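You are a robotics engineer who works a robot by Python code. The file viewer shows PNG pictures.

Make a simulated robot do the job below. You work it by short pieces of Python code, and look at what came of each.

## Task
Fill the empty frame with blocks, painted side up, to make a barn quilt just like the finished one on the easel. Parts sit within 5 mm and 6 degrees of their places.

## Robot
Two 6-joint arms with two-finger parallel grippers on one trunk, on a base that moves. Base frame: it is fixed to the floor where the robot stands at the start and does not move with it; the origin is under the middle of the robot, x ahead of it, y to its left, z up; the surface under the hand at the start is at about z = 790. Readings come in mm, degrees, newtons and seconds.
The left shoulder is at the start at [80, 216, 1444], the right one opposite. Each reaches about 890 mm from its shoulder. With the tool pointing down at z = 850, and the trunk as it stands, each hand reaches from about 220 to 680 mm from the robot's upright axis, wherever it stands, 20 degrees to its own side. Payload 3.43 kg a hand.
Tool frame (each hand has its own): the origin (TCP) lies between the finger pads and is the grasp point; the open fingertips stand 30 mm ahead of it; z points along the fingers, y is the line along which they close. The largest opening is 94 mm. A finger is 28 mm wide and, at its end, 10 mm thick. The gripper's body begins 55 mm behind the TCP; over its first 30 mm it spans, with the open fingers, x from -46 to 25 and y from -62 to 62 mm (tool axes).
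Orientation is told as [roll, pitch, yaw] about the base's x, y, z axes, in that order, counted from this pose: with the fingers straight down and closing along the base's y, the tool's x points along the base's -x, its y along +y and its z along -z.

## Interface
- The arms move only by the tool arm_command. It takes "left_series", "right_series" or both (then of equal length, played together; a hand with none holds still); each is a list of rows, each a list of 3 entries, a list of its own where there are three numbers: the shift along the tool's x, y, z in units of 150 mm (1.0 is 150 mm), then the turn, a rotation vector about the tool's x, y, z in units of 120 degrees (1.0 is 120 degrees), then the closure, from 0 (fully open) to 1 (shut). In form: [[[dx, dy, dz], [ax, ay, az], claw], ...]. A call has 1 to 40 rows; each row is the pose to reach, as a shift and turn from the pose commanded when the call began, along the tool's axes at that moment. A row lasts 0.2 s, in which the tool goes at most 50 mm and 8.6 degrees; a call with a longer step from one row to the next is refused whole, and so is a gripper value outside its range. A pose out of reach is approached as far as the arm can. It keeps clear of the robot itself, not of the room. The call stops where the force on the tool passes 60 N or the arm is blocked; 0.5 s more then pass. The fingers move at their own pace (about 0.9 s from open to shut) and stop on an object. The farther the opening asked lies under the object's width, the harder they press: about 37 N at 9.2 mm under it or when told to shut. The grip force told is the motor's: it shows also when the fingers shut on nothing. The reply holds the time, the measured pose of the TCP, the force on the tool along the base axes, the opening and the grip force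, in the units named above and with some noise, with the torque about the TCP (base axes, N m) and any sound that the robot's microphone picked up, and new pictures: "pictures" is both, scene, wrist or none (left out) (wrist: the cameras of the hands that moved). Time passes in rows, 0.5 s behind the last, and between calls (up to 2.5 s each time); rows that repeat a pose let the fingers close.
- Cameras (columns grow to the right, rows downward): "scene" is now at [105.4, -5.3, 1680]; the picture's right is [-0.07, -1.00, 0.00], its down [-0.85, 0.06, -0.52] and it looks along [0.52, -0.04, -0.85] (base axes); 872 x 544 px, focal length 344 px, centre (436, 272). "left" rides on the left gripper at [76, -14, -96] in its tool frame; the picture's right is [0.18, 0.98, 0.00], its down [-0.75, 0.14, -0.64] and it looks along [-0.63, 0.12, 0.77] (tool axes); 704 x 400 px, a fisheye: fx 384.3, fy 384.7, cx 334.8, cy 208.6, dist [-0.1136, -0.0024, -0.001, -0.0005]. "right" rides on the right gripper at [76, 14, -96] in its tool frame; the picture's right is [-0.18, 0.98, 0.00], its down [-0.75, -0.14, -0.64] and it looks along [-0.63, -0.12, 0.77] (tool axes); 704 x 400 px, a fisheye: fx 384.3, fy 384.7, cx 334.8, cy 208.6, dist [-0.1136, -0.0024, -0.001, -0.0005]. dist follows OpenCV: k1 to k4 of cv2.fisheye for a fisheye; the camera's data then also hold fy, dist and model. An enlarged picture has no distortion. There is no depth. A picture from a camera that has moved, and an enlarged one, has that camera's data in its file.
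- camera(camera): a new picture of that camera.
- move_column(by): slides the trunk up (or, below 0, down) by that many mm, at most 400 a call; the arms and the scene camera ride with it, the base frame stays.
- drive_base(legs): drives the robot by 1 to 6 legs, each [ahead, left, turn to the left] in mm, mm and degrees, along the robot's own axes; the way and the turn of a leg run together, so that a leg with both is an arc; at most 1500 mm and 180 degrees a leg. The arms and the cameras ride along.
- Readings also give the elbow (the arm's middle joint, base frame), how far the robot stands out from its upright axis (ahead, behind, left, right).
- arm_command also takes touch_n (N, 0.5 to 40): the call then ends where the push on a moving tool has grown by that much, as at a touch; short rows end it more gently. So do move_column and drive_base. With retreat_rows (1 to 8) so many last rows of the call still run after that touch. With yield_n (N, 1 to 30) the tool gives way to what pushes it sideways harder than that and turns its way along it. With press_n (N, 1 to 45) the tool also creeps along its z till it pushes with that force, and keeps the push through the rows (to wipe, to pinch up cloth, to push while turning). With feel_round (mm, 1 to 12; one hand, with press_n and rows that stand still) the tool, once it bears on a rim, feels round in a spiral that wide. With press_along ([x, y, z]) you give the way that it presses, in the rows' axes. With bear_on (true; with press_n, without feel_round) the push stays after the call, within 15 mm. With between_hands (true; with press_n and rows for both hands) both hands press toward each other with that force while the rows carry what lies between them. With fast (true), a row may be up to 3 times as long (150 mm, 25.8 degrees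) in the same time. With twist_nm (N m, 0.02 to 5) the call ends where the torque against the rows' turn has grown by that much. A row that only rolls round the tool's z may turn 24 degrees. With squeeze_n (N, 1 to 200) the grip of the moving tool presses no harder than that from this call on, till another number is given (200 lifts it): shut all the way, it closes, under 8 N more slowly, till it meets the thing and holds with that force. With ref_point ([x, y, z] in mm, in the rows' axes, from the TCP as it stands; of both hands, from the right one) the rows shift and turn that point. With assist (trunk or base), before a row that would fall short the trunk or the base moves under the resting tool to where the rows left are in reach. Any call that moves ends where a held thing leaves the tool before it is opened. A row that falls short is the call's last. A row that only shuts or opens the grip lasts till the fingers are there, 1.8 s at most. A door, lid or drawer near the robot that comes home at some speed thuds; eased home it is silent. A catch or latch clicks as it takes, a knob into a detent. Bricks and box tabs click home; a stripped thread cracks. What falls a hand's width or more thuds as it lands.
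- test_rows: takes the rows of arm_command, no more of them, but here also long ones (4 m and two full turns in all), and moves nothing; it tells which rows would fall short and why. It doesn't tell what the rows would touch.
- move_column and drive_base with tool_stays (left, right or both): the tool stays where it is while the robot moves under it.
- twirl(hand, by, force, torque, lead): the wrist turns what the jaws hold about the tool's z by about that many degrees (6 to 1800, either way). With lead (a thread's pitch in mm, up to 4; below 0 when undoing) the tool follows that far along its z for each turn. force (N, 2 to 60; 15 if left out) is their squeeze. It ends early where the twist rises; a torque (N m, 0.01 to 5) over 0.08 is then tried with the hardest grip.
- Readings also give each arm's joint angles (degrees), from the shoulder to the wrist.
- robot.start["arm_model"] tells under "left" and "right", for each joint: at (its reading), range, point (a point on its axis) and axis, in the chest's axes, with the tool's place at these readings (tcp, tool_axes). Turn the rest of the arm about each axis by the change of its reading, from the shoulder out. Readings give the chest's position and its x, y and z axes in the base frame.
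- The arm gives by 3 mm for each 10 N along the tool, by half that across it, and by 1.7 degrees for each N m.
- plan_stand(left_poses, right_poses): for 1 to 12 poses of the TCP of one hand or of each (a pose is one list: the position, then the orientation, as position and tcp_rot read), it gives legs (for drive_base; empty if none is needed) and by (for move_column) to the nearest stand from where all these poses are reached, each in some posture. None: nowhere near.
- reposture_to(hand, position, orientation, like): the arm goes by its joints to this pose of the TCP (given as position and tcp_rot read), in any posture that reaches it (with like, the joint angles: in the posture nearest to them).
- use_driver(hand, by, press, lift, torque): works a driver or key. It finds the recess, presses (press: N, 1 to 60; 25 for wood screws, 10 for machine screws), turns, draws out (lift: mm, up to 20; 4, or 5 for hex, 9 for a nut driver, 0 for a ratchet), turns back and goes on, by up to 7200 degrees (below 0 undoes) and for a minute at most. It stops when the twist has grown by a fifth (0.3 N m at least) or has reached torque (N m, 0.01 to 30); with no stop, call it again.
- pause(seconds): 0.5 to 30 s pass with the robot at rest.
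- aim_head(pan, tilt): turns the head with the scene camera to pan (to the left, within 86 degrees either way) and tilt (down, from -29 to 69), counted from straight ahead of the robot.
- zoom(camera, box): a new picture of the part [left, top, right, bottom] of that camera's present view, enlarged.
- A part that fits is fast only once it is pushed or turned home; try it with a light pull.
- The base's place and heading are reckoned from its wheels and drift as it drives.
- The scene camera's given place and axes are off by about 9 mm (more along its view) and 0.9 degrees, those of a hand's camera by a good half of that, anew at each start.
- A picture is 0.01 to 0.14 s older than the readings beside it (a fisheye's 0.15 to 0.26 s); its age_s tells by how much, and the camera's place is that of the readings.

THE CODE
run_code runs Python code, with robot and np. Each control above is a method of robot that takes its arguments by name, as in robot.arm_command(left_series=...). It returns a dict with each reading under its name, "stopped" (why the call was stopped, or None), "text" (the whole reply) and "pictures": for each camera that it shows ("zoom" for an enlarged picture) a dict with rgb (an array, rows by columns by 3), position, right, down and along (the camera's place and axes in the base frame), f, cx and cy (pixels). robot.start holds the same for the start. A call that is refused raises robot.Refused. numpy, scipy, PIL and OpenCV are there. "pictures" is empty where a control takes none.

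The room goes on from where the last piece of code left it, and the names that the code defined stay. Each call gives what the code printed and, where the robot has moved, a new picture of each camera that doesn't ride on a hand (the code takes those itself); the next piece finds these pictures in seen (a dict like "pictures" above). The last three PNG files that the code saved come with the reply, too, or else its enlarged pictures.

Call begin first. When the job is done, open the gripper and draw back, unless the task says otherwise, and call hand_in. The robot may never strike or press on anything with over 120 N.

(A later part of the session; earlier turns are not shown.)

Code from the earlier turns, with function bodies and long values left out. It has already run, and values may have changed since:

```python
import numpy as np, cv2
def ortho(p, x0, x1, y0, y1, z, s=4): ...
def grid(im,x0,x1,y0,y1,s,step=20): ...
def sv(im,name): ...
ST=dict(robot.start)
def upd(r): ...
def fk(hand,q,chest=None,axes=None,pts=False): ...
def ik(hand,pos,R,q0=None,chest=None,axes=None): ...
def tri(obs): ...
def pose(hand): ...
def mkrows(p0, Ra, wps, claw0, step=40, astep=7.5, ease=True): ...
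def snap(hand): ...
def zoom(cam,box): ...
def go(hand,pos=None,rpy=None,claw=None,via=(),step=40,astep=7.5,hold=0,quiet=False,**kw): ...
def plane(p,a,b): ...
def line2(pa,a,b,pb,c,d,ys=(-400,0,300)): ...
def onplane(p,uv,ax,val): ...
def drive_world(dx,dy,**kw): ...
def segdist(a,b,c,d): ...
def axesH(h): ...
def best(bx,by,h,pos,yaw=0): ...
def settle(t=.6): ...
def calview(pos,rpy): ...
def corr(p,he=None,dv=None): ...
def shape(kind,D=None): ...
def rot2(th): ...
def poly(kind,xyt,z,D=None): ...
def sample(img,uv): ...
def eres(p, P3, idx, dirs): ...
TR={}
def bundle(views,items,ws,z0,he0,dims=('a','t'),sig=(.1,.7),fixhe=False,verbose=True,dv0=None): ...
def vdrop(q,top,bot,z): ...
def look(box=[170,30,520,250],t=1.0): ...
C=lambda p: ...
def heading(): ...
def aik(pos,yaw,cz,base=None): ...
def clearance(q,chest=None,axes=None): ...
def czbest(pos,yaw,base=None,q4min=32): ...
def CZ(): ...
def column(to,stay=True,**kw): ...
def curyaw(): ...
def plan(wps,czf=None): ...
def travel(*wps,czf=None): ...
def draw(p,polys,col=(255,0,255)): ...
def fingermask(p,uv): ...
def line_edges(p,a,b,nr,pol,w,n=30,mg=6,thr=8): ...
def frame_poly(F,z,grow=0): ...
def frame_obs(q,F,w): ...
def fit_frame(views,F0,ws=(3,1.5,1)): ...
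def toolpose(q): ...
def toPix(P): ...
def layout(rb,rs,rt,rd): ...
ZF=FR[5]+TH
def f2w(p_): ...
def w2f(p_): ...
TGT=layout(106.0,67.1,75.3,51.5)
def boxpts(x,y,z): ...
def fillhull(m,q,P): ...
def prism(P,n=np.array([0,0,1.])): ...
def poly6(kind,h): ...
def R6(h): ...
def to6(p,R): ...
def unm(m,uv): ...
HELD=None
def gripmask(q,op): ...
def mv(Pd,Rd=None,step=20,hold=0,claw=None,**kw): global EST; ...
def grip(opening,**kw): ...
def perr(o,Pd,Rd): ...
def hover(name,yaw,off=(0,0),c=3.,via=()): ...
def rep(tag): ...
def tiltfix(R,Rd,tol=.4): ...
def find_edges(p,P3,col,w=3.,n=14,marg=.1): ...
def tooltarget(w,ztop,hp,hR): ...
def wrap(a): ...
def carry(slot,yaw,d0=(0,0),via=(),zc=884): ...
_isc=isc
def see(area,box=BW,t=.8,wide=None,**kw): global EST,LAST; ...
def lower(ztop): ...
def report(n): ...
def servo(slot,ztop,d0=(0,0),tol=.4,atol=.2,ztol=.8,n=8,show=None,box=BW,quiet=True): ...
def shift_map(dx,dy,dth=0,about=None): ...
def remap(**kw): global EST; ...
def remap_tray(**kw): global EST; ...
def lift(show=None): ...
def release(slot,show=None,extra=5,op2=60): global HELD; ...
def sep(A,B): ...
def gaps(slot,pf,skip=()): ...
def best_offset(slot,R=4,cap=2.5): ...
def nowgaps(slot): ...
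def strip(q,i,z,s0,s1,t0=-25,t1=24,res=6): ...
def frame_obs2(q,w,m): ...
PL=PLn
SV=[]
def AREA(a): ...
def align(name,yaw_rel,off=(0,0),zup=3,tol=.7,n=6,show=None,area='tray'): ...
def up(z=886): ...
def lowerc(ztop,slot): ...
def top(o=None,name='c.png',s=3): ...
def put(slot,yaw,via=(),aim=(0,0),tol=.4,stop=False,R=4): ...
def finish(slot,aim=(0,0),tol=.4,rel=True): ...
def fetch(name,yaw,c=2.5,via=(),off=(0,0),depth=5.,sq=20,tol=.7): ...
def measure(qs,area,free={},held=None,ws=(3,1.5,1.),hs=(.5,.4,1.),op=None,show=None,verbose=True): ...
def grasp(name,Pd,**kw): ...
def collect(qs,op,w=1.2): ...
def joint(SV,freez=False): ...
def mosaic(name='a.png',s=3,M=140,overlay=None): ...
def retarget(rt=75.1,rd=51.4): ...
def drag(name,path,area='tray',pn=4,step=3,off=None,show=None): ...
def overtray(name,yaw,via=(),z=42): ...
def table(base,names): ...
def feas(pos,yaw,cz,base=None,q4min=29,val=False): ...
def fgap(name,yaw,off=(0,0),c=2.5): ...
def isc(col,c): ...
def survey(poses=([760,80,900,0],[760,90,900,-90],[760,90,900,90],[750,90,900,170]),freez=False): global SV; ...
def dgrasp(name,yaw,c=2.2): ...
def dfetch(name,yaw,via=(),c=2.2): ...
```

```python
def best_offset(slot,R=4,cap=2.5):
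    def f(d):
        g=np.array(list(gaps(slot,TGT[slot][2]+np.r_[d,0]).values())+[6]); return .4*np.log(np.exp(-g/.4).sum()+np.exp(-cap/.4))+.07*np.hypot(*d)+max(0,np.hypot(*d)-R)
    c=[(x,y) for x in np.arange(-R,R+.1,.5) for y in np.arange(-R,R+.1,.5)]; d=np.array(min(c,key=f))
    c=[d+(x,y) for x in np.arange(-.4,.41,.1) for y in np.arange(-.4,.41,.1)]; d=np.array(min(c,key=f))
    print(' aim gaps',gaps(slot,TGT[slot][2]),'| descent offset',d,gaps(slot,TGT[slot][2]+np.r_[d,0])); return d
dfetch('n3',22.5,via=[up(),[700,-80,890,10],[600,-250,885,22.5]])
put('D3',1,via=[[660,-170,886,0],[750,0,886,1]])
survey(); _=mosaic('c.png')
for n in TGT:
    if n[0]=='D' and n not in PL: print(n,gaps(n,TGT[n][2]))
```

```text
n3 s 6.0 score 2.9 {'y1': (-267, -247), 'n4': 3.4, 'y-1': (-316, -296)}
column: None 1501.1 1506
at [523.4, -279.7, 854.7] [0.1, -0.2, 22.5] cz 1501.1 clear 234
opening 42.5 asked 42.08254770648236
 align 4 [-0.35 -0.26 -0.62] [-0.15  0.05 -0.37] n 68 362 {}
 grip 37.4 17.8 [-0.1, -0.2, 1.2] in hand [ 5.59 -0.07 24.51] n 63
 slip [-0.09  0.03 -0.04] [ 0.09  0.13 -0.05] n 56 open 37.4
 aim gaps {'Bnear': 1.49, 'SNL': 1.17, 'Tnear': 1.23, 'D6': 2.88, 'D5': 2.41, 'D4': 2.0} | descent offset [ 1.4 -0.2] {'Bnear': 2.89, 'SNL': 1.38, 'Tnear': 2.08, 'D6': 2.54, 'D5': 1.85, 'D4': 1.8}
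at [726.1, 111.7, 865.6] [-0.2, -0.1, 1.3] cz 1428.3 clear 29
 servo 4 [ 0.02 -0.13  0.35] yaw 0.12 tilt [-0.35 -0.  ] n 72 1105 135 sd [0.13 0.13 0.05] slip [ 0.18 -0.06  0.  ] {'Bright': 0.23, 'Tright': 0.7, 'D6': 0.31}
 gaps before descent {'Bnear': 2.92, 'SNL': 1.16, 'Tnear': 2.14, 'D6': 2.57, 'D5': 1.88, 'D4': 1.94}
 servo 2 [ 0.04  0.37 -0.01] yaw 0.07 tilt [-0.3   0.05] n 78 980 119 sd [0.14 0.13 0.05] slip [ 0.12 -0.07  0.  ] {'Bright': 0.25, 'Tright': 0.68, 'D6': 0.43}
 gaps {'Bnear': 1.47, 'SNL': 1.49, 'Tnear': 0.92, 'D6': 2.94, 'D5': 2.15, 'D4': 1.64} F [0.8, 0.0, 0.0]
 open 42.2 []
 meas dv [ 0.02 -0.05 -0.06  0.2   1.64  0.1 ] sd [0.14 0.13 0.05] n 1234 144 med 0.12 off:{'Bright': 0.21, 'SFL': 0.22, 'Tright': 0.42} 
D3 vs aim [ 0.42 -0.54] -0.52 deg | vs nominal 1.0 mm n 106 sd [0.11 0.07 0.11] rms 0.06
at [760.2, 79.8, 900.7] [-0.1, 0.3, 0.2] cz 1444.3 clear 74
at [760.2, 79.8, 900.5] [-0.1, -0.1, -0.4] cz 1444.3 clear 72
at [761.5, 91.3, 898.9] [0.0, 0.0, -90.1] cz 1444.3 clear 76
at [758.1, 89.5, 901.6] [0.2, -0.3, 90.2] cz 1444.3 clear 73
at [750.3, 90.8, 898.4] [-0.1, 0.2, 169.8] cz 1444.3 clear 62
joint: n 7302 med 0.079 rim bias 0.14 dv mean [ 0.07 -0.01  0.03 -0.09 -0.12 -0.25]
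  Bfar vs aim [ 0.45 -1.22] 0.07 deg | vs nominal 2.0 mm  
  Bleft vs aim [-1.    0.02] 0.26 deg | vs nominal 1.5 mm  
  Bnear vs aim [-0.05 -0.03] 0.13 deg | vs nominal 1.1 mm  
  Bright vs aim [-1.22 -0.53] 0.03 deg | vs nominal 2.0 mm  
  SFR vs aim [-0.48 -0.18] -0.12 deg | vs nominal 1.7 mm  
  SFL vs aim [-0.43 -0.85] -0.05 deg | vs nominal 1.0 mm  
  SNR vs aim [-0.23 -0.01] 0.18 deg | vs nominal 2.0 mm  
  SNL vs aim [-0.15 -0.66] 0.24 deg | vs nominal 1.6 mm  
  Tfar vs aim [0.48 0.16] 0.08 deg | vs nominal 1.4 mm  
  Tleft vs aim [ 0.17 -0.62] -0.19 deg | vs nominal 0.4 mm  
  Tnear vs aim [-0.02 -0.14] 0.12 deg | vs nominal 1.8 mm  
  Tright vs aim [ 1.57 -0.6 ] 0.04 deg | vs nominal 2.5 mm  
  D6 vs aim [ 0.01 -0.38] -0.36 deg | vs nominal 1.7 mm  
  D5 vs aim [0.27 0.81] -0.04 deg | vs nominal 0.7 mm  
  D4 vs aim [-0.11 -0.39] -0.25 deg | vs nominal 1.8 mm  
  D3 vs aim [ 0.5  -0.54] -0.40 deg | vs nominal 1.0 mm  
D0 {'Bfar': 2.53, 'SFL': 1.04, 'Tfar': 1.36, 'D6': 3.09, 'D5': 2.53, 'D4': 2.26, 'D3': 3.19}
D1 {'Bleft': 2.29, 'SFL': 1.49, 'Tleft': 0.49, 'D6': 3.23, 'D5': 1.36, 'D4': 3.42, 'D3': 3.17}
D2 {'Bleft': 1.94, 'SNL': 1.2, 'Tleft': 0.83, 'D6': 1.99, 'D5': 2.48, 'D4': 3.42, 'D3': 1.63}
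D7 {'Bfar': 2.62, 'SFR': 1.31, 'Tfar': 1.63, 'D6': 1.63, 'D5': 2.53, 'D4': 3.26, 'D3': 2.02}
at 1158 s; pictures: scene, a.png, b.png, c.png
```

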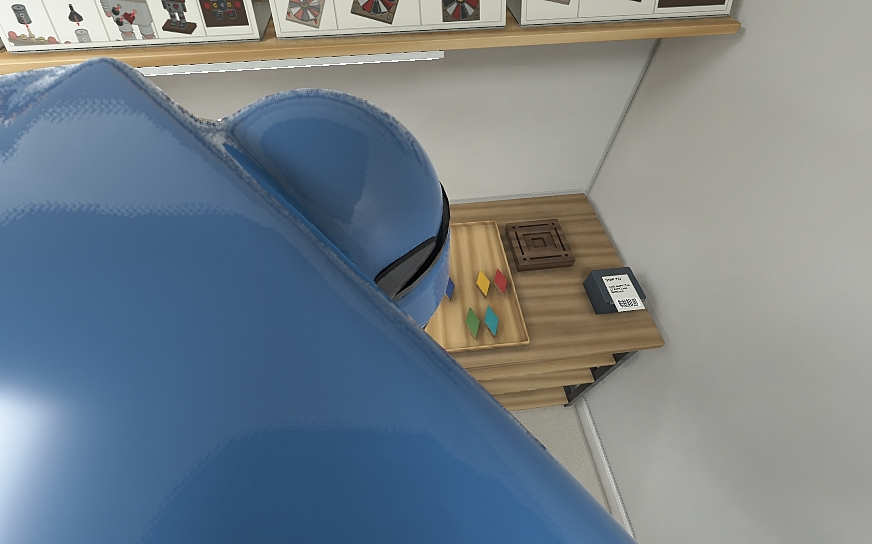

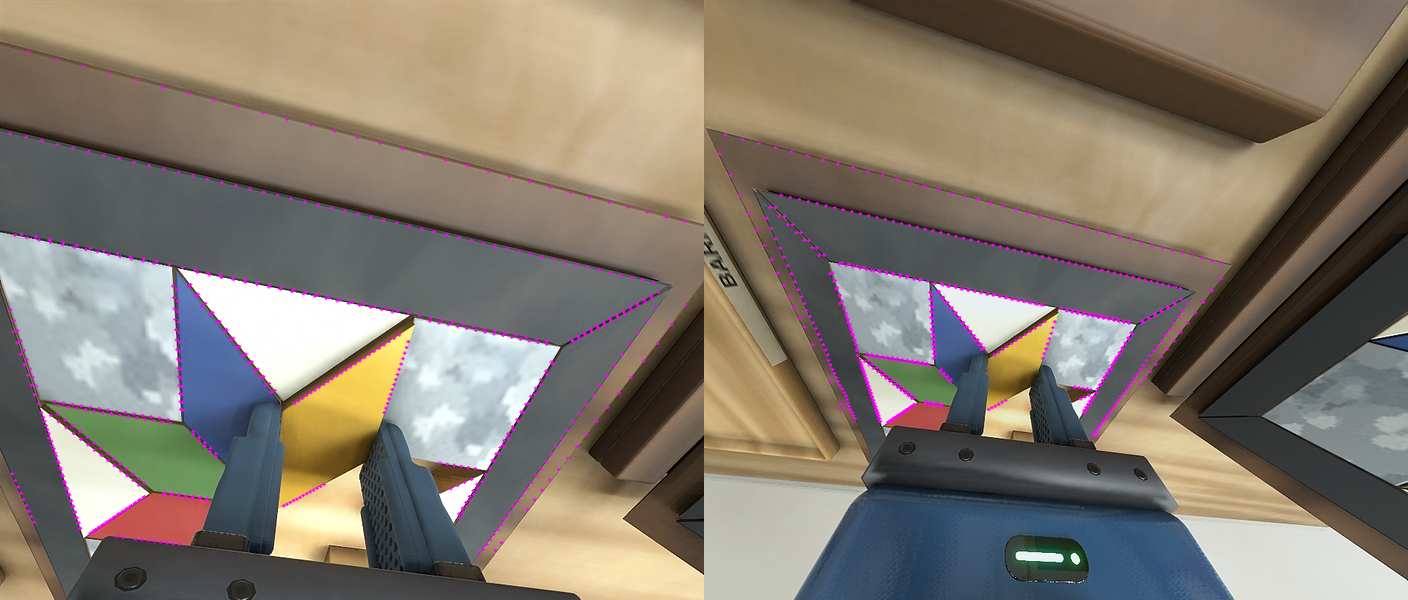

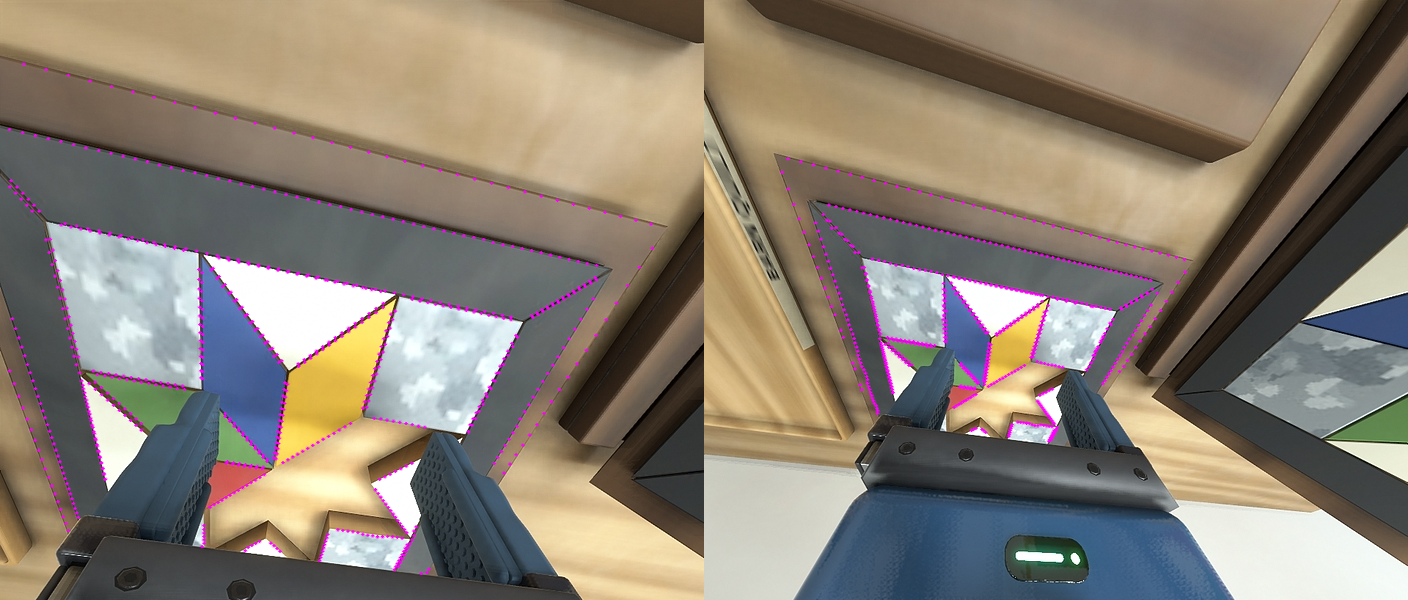

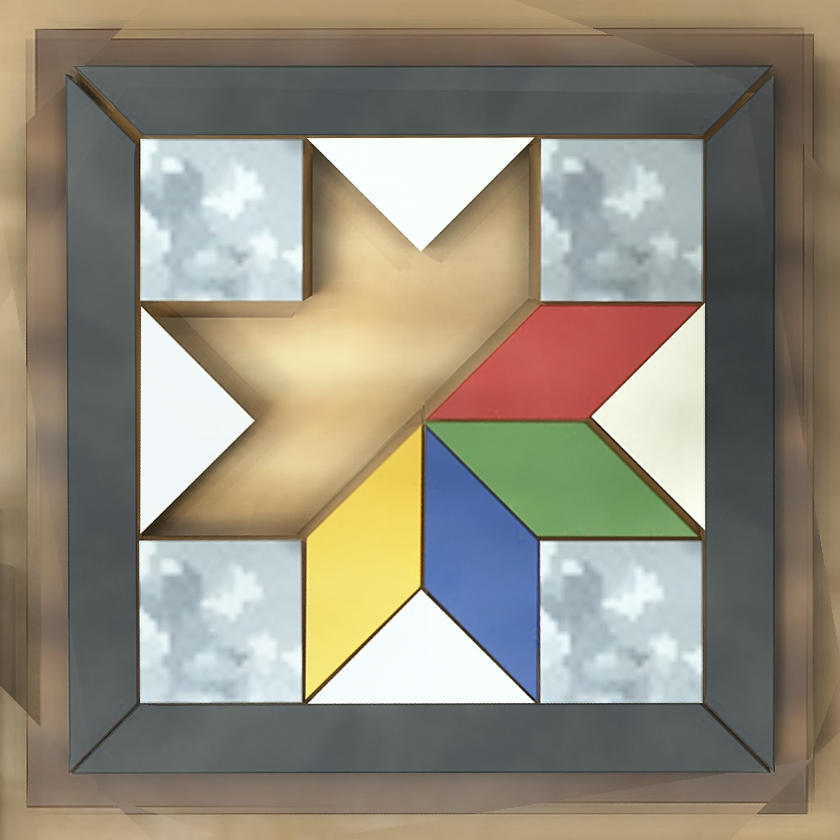

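```python
def finish(slot,aim=(0,0),tol=.4,rel=True):
    zt=ZF+(30-HELD['p'][2])+2.4
    lower(zt+.3)
    o=servo(slot,zt,d0=aim,tol=tol,atol=.35,ztol=.8,show='a.png'); print(' gaps',nowgaps(slot),'F',ST['left_force'])
    if rel: release(slot,show='b.png',op2=85)
travel([740,20,895,100],[640,-280,890,0],czf=1490)
r=drive_world(55,5,touch_n=10); print(ST['chest position'],heading())
o=remap_tray(); print(table(None,[n for n in TGT if n not in PL]))
dfetch('f5',22.5)
put('D7',1,via=[[740,-150,886,1],[780,0,886,1]])
```

```text
at [641.2, -279.2, 891.0] [-0.2, -0.1, 0.0] cz 1490.4 clear 227
None [55.6, -157.1, -66.1] [695.5, -274.2, 890.7] [-0.2, -0.1, 0.0]
[56.6, -153.9, 1490.3] -66.19051038773402
 meas dv [ 0.01 -0.04 -0.03  0.08  0.19 -0.19] sd [0.18 0.18 0.15] n 369 0 med 0.07  
drift [-4.24 -0.28  0.03] [array([518.99, 123.13]), array([519.08,  44.13])]
{'D0': (1394, 61), 'D1': (1414, 51), 'D2': (1462, 47), 'D7': (1418, 75)}
f5 s 6.0 score 2.8 {'y1': (-375, -355), 'f6': 3.3, 'y-1': (-423, -404)}
at [647.9, -389.4, 857.0] [0.1, -0.1, 22.4] cz 1504.9 clear 261
opening 42.4 asked 42.08254770648236
 align 5 [ 0.06 -0.12 -0.15] [0.26 0.02 0.11] n 66 440 {}
 grip 37.2 17.4 [-0.2, -0.4, -0.3] in hand [ 5.83  0.05 24.38] n 62
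 slip [-0.29  0.04 -0.07] [0.1  0.12 0.06] n 52 open 37.2
 aim gaps {'Bfar': 2.62, 'SFR': 1.31, 'Tfar': 1.63, 'D6': 1.63, 'D5': 2.53, 'D4': 3.26, 'D3': 2.02} | descent offset [-0.6  0.8] {'Bfar': 3.22, 'SFR': 2.11, 'Tfar': 1.49, 'D6': 1.77, 'D5': 2.2, 'D4': 3.41, 'D3': 2.16}
at [815.9, 72.0, 866.6] [0.3, 0.0, 0.9] cz 1412.0 clear 77
 servo 5 [-0.17  0.13  0.31] yaw 0.15 tilt [0.4  0.12] n 60 1421 61 sd [0.08 0.07 0.05] slip [ 0.51 -0.04  0.  ] {'Bfar': 0.24}
 gaps before descent {'Bfar': 3.1, 'SFR': 1.97, 'Tfar': 1.44, 'D6': 1.92, 'D5': 2.35, 'D4': 3.56, 'D3': 2.31}
 servo 1 [ 0.03 -0.25 -0.04] yaw 0.15 tilt [0.41 0.14] n 60 1334 52 sd [0.07 0.07 0.04] slip [ 0.53 -0.05  0.  ] {'Bfar': 0.28}
 gaps {'Bfar': 2.69, 'SFR': 1.55, 'Tfar': 1.45, 'D6': 1.91, 'D5': 2.56, 'D4': 3.55, 'D3': 2.3} F [0.2, 0.4, -0.6]
 open 43.3 []
 meas dv [-0.04  0.07 -0.14  1.19 -1.11 -2.47] sd [0.09 0.09 0.06] n 1572 79 med 0.07 off:{'Bfar': 0.33} 
D7 vs aim [0.11 0.04] -0.23 deg | vs nominal 1.0 mm n 100 sd [0.12 0.06 0.12] rms 0.08
at 1210 s; pictures: scene, c.png, a.png, b.png
```

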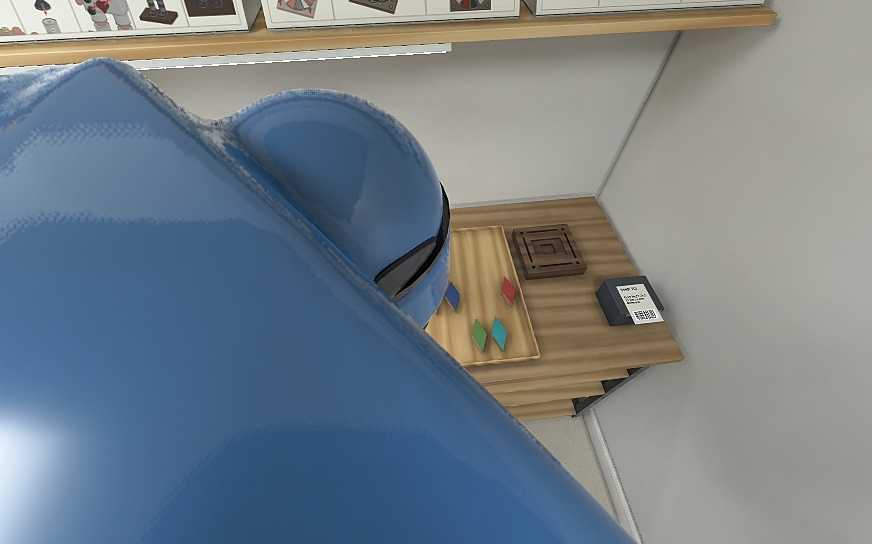

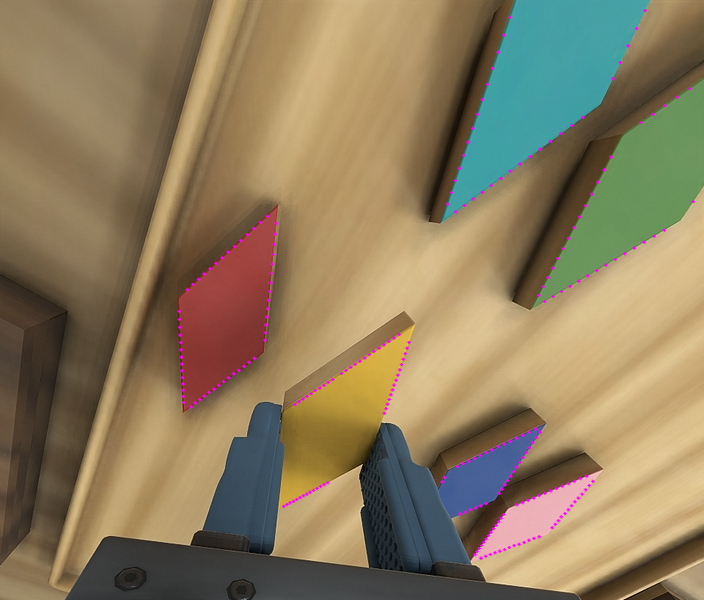

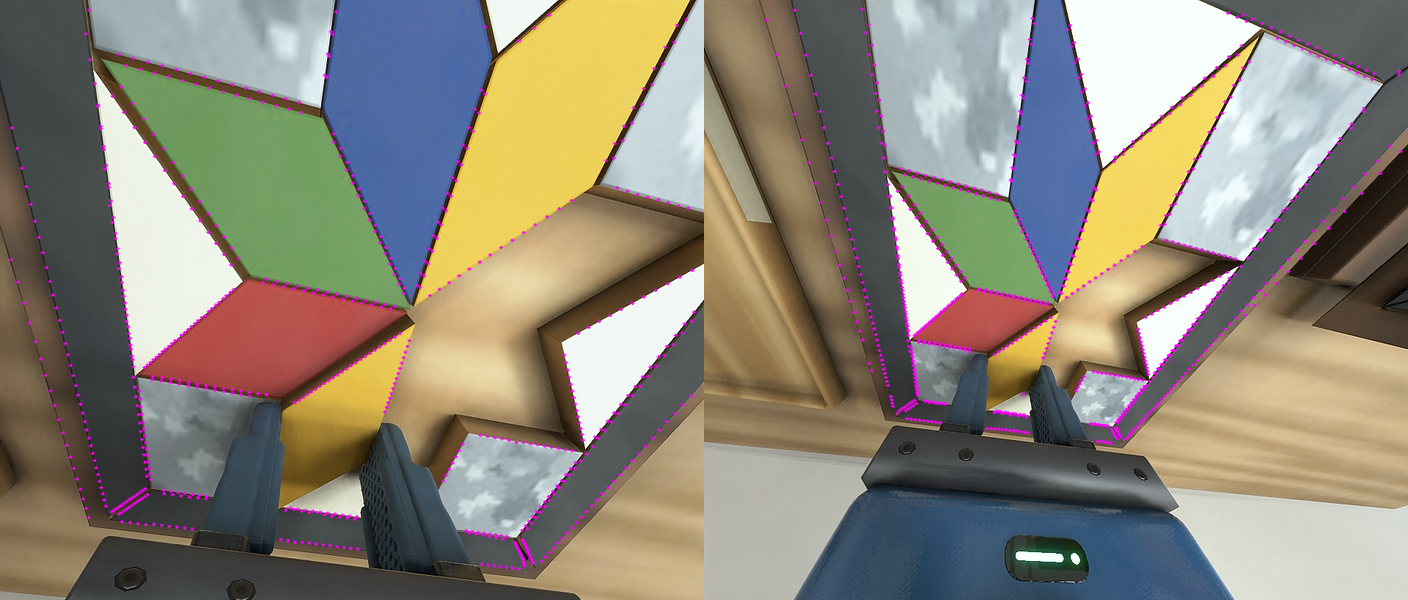

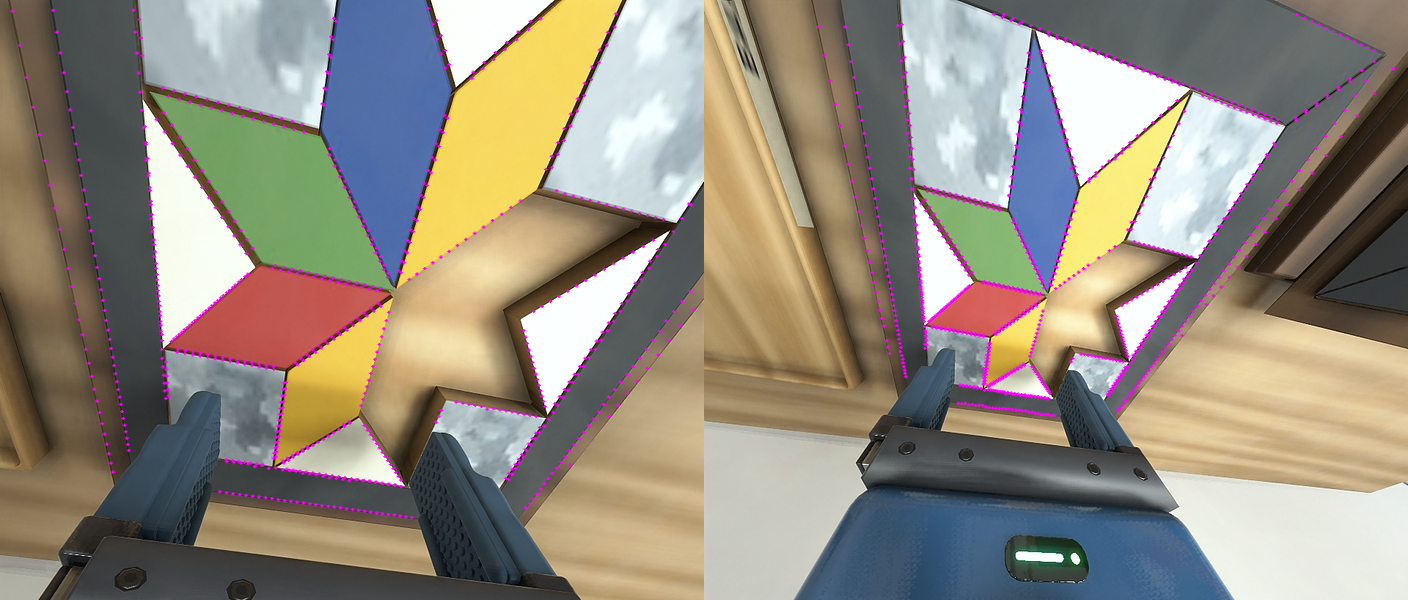

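```python
o=remap()
overtray('f6',0,via=[up(),[740,-150,890,0]])
drag('f6',[[0,20]])
dfetch('f6',-22.5)
put('D2',91,via=[[740,-150,886,30],[760,60,886,91]],aim=(-.3,0))
```

```text
meas dv [-0.04 -0.03 -0.02  0.07  0.67 -0.91] sd [0.09 0.08 0.06] n 1561 77 med 0.07 off:{'Bfar': 0.37} 
frame [766.16  91.31   0.87]
at [642.9, -445.5, 857.1] [-0.1, -0.2, 0.3] cz 1478.3 clear 275
  STOP: stopped in row 4 (left hand): the force on the tool changed by as much as was asked; the c [643.7, -446.2, 843.6] [1.5, 0.1, 0.8]
 dragged [642.6, -427.1, 844.8] [-0.3, -2.4, 2.9] None
 moved [-0.67 17.51 -0.16] n 108 {}
f6 s 0.0 score 3.5 {'y1': (-414, -394), 'y-1': (-462, -442)}
at [639.8, -428.8, 858.5] [0.0, 0.0, -22.7] cz 1504.3 clear 279
opening 41.6 asked 42.08254770648236
 align 2 [ 0.47 -0.02 -0.42] [-0.2   0.1  -0.42] n 92 298 {}
 grip 37.3 17.2 [0.4, 0.8, 0.1] in hand [ 0.68 -0.17 24.67] n 74
 slip [-0.53 -0.   -0.03] [ 0.17 -0.02  0.37] n 68 open 37.3
 aim gaps {'Bleft': 1.94, 'SNL': 1.2, 'Tleft': 0.83, 'D6': 1.99, 'D5': 2.48, 'D4': 3.42, 'D3': 1.63, 'D7': 3.02} | descent offset [ 0.2 -0.6] {'Bleft': 2.54, 'SNL': 1.4, 'Tleft': 1.11, 'D6': 1.78, 'D5': 1.91, 'D4': 2.98, 'D3': 1.35, 'D7': 2.82}
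at [745.5, 140.8, 866.2] [-0.1, 0.2, 91.8] cz 1459.2 clear 48
 servo 6 [-0.04 -0.22  0.14] yaw -0.16 tilt [-0.23 -0.03] n 104 1403 92 sd [0.09 0.08 0.05] slip [-0.39 -0.01  0.01] {'Bnear': 0.27}
 gaps before descent {'Bleft': 2.38, 'SNL': 1.47, 'Tleft': 0.91, 'D6': 1.67, 'D5': 2.09, 'D4': 3.3, 'D3': 1.51, 'D7': 2.64}
 servo 0 [-0.23  0.27 -0.27] yaw -0.13 tilt [-0.17  0.02] n 103 1349 71 sd [0.08 0.07 0.04] slip [-0.41  0.01  0.01] {'Bnear': 0.26}
 gaps {'Bleft': 2.26, 'SNL': 1.14, 'Tleft': 1.06, 'D6': 1.96, 'D5': 2.3, 'D4': 3.19, 'D3': 1.36, 'D7': 2.99} F [0.2, 0.1, 0.7]
 open 43.4 []
 meas dv [ 0.02 -0.07  0.09 -1.86  0.55 -0.8 ] sd [0.09 0.08 0.05] n 1716 111 med 0.08 off:{'Bnear': 0.25} 
D2 vs aim [ 0.22 -0.82] -0.01 deg | vs nominal 0.6 mm n 107 sd [0.07 0.11 0.1 ] rms 0.09
at 1269 s; pictures: scene, c.png, a.png, b.png
```

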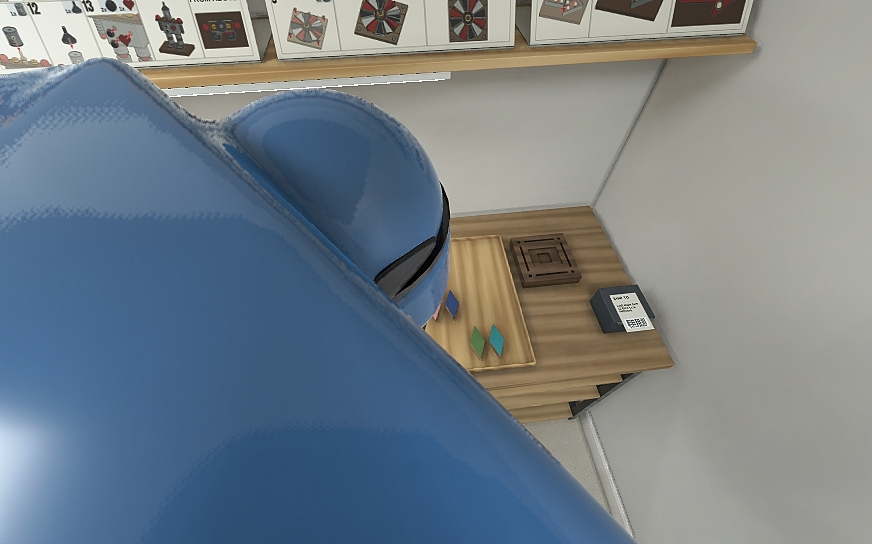

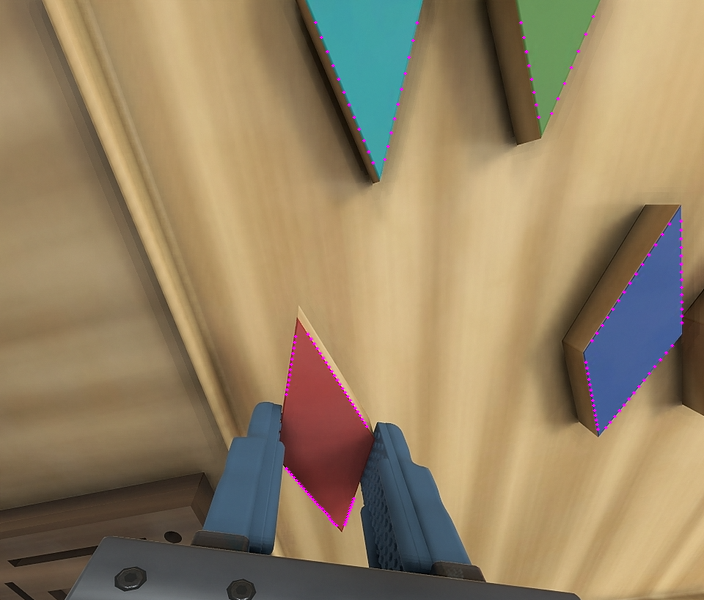

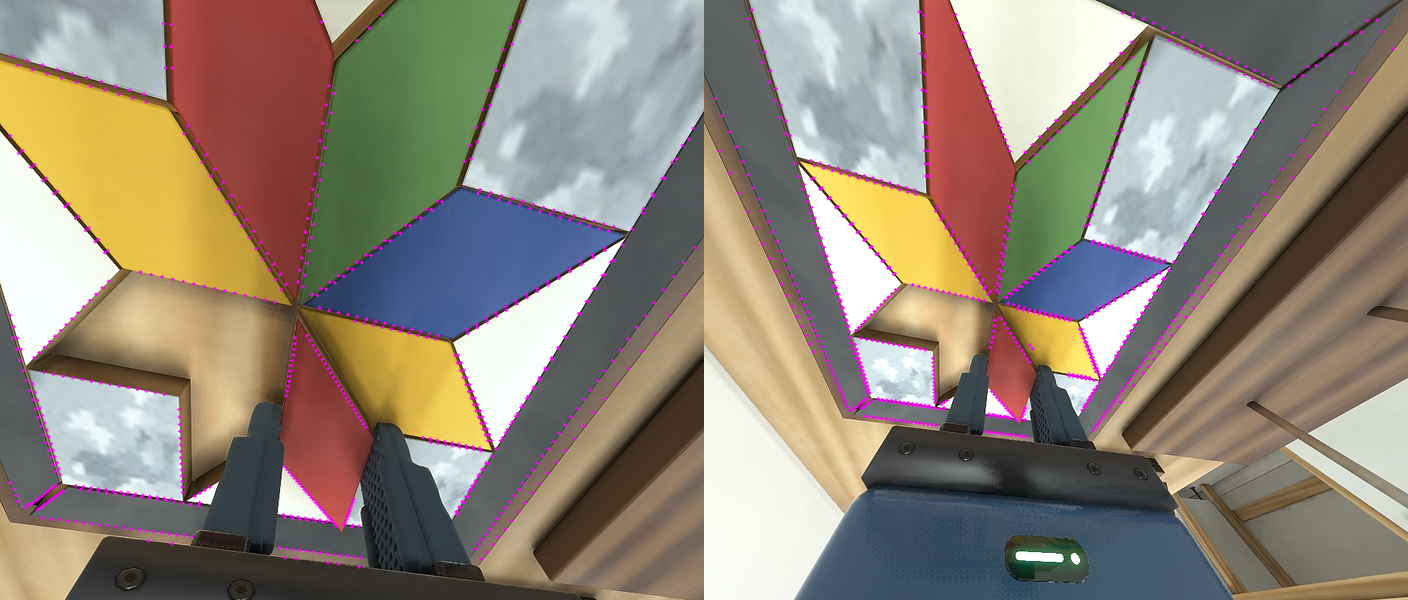

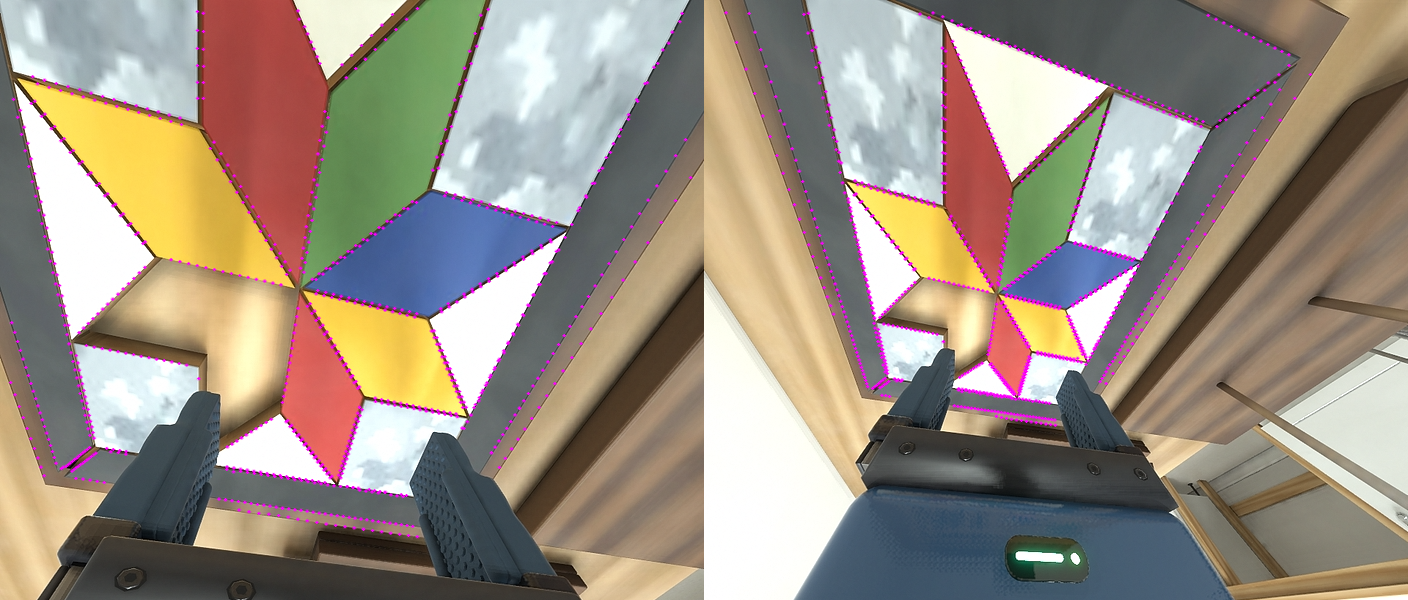

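```python
dfetch('n4',-22.5,via=[up(),[740,-60,890,30],[620,-300,885,-22.5]])
put('D1',46,via=[[680,-200,886,0],[770,60,886,46]])
o=see('frame',free={n:.5 for n in ('D1','D2','D7','SFL','Tfar','Tleft','D5','D6')})
for n,v in o['items'].items(): print(n,v-PL[n][2],o['isd'][n])
print(gaps('D0',TGT['D0'][2]))
```

```text
n4 s -6.0 score 2.9 {'y1': (-322, -302), 'n5': 3.4, 'y-1': (-370, -350)}
at [508.8, -336.3, 857.1] [0.2, 0.0, -22.5] cz 1504.4 clear 246
opening 42.1 asked 42.08254770648236
 align 2 [-0.17  0.17  0.07] [-0.22  0.09  0.14] n 90 191 {}
 grip 37.0 17.8 [0.4, -0.1, -0.4] in hand [-5.62 -0.22 24.98] n 72
 slip [-0.22  0.02 -0.08] [ 0.12 -0.21  0.21] n 68 open 37.0
 aim gaps {'Bleft': 2.29, 'SFL': 1.49, 'Tleft': 0.49, 'D6': 3.23, 'D5': 1.36, 'D4': 3.42, 'D3': 3.17, 'D7': 2.8, 'D2': 1.43} | descent offset [ 0.2 -1.2] {'Bleft': 3.49, 'SFL': 1.29, 'Tleft': 1.49, 'D6': 2.24, 'D5': 1.56, 'D4': 3.06, 'D3': 2.66, 'D7': 1.81, 'D2': 1.63}
at [779.7, 134.1, 867.7] [0.0, 0.0, 46.3] cz 1415.7 clear 49
 servo 1 [-0.1  -0.   -0.28] yaw 0.00 tilt [-0.19 -0.48] n 103 1573 86 sd [0.07 0.08 0.05] slip [-0.18  0.01 -0.01] {'Bfar': 0.21}
 gaps before descent {'Bleft': 3.5, 'SFL': 1.19, 'Tleft': 1.56, 'D6': 2.17, 'D5': 1.66, 'D4': 3.16, 'D3': 2.76, 'D7': 1.74, 'D2': 1.73}
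 servo 1 [-0.13 -0.16 -0.14] yaw 0.00 tilt [-0.04 -0.47] n 103 1446 58 sd [0.07 0.08 0.04] slip [-0.17  0.01 -0.01] {'Bfar': 0.21}
 gaps {'Bleft': 2.14, 'SFL': 1.35, 'Tleft': 0.48, 'D6': 3.25, 'D5': 1.49, 'D4': 3.58, 'D3': 3.38, 'D7': 2.82, 'D2': 1.57} F [0.0, 0.7, -0.5]
 open 42.4 []
 meas dv [-0.12 -0.11  0.11 -0.81  0.67  0.09] sd [0.09 0.08 0.04] n 1911 104 med 0.07 off:{'Bfar': 0.23} 
D1 vs aim [-0.14 -0.14] 0.35 deg | vs nominal 0.5 mm n 108 sd [0.06 0.14 0.12] rms 0.12
 meas dv [-0.09 -0.11  0.09 -0.81  0.71  0.19] sd [0.1  0.09 0.05] n 1913 106 med 0.07 off:{'Bfar': 0.22} 
D1 [ 0.01 -0.2  -0.12] [0.06 0.13 0.12]
D2 [ 0.13 -0.12  0.01] [0.06 0.11 0.1 ]
D7 [0.11 0.07 0.14] [0.1  0.06 0.1 ]
SFL [ 0.03 -0.08 -0.01] [0.08 0.08 0.21]
Tfar [ 0.14 -0.07  0.02] [0.18 0.32 0.26]
Tleft [-0.07 -0.03  0.02] [0.11 0.07 0.21]
D5 [ 0.07  0.18 -0.09] [0.06 0.1  0.11]
D6 [0.01 0.35 0.26] [0.06 0.11 0.11]
{'Bfar': 2.53, 'SFL': 1.04, 'Tfar': 1.36, 'D6': 3.09, 'D5': 2.53, 'D4': 2.26, 'D3': 3.19, 'D7': 1.43, 'D2': 2.62, 'D1': 1.38}
at 1306 s; pictures: scene, c.png, a.png, b.png
```

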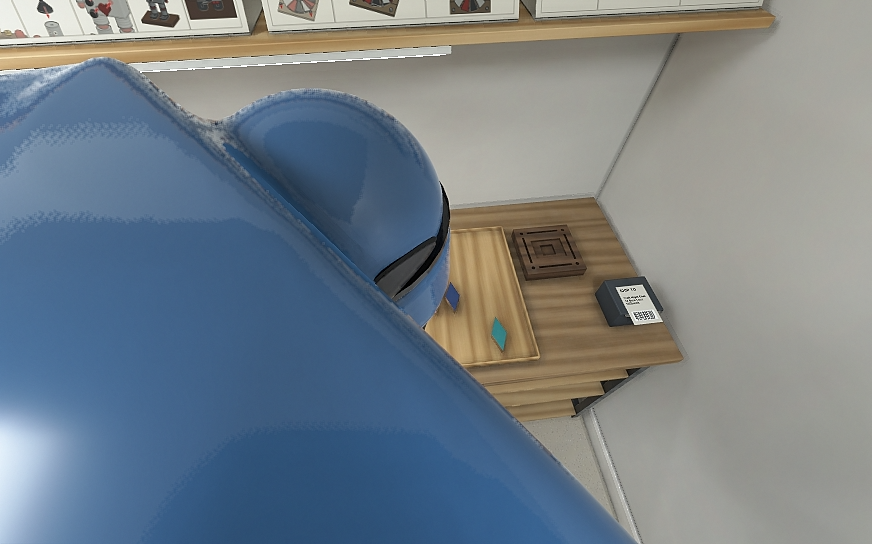

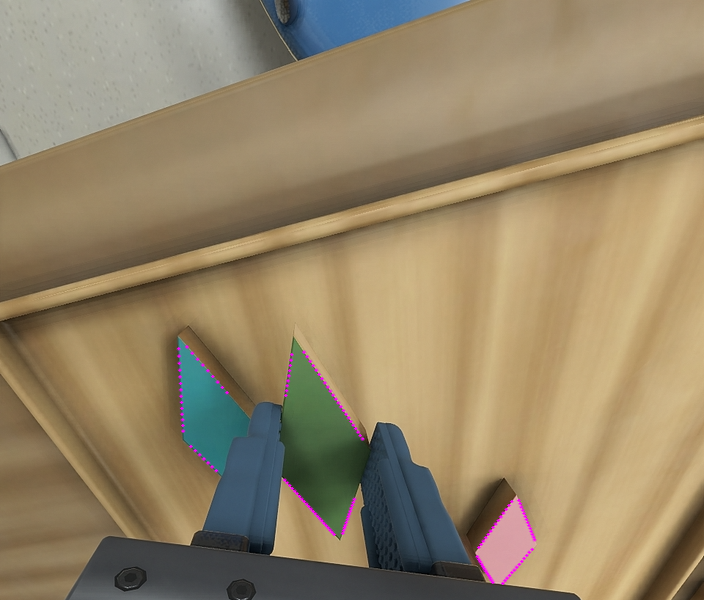

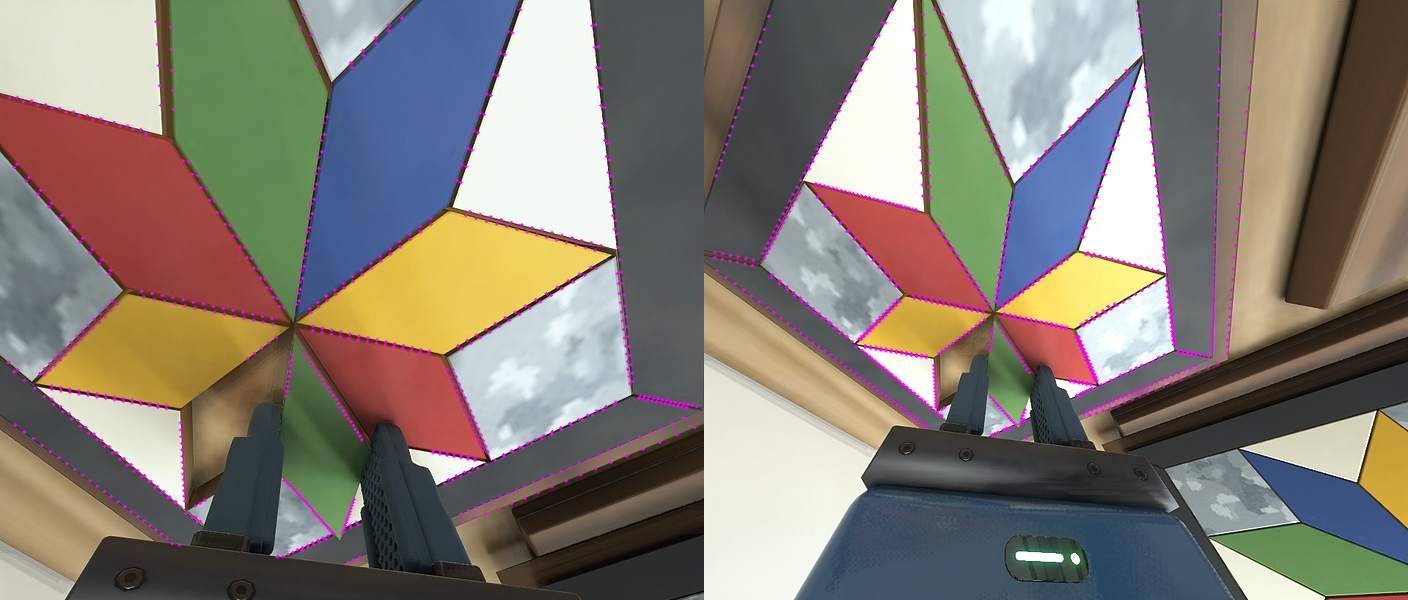

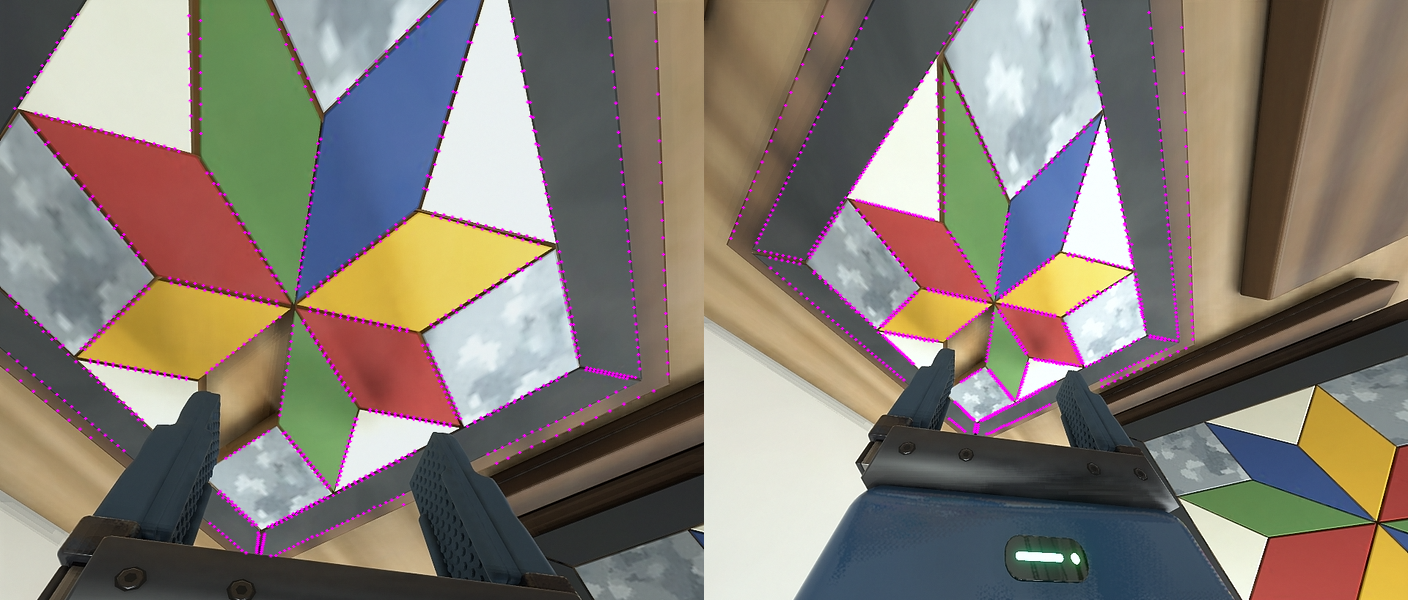

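```python
dfetch('f3',-22.5,via=[up(),[740,-100,890,10]])
put('D0',1,via=[[740,-150,886,1],[790,60,886,1]],stop=True)
zt=ZF+(30-HELD['p'][2])+2.4; lower(zt)
o=see('frame',held=HELD,hs=(.12,.3),show='a.png'); print(o['h'][2]-zt,o['h'][3:5],nowgaps('D0'),ST['left_force'])
```

```text
f3 s 6.0 score 2.8 {'f2': 3.3, 'y1': (-272, -252), 'y-1': (-320, -300)}
at [647.6, -285.4, 857.2] [0.0, -0.2, -22.4] cz 1507.1 clear 214
opening 41.7 asked 42.08254770648236
 align 4 [-0.08 -0.22 -0.05] [ 0.08  0.17 -0.01] n 95 205 {}
 grip 37.3 17.6 [0.1, -0.3, 0.3] in hand [ 5.21 -0.13 24.62] n 72
 slip [-0.32 -0.02 -0.02] [0.16 0.01 0.19] n 69 open 37.3
 aim gaps {'Bfar': 2.53, 'SFL': 1.04, 'Tfar': 1.36, 'D6': 3.09, 'D5': 2.53, 'D4': 2.26, 'D3': 3.19, 'D7': 1.43, 'D2': 2.62, 'D1': 1.38} | descent offset [-0.  -0.1] {'Bfar': 2.53, 'SFL': 1.14, 'Tfar': 1.29, 'D6': 2.99, 'D5': 2.53, 'D4': 2.16, 'D3': 3.11, 'D7': 1.33, 'D2': 2.62, 'D1': 1.45}
at [817.4, 110.9, 868.3] [0.2, -0.3, 1.1] cz 1380.8 clear 59
 servo 6 [-0.    0.45  0.6 ] yaw 0.09 tilt [-0.26  0.05] n 103 1592 56 sd [0.08 0.08 0.05] slip [-0.03 -0.1   0.01] {'Bfar': 0.37}
 gaps before descent {'Bfar': 2.5, 'SFL': 1.62, 'Tfar': 0.9, 'D6': 2.62, 'D5': 2.5, 'D4': 1.78, 'D3': 2.83, 'D7': 0.95, 'D2': 2.58, 'D1': 1.69}
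 meas dv [ 0.07 -0.1   0.15 -1.74  2.08  0.63] sd [0.08 0.08 0.04] n 1513 49 med 0.08 off:{'Bfar': 0.36} | held n 100 hp [ 4.84 -0.07 24.63] sd [0.15 0.07 0.12]
0.2726471630003289 [-0.08 -0.08] {'Bfar': 2.27, 'SFL': 1.77, 'Tfar': 0.65, 'D6': 2.46, 'D5': 2.8, 'D4': 1.98, 'D3': 2.86, 'D7': 0.69, 'D2': 2.89, 'D1': 2.09} [0.1, 0.3, -0.7]
at 1345 s; pictures: scene, c.png, a.png
```

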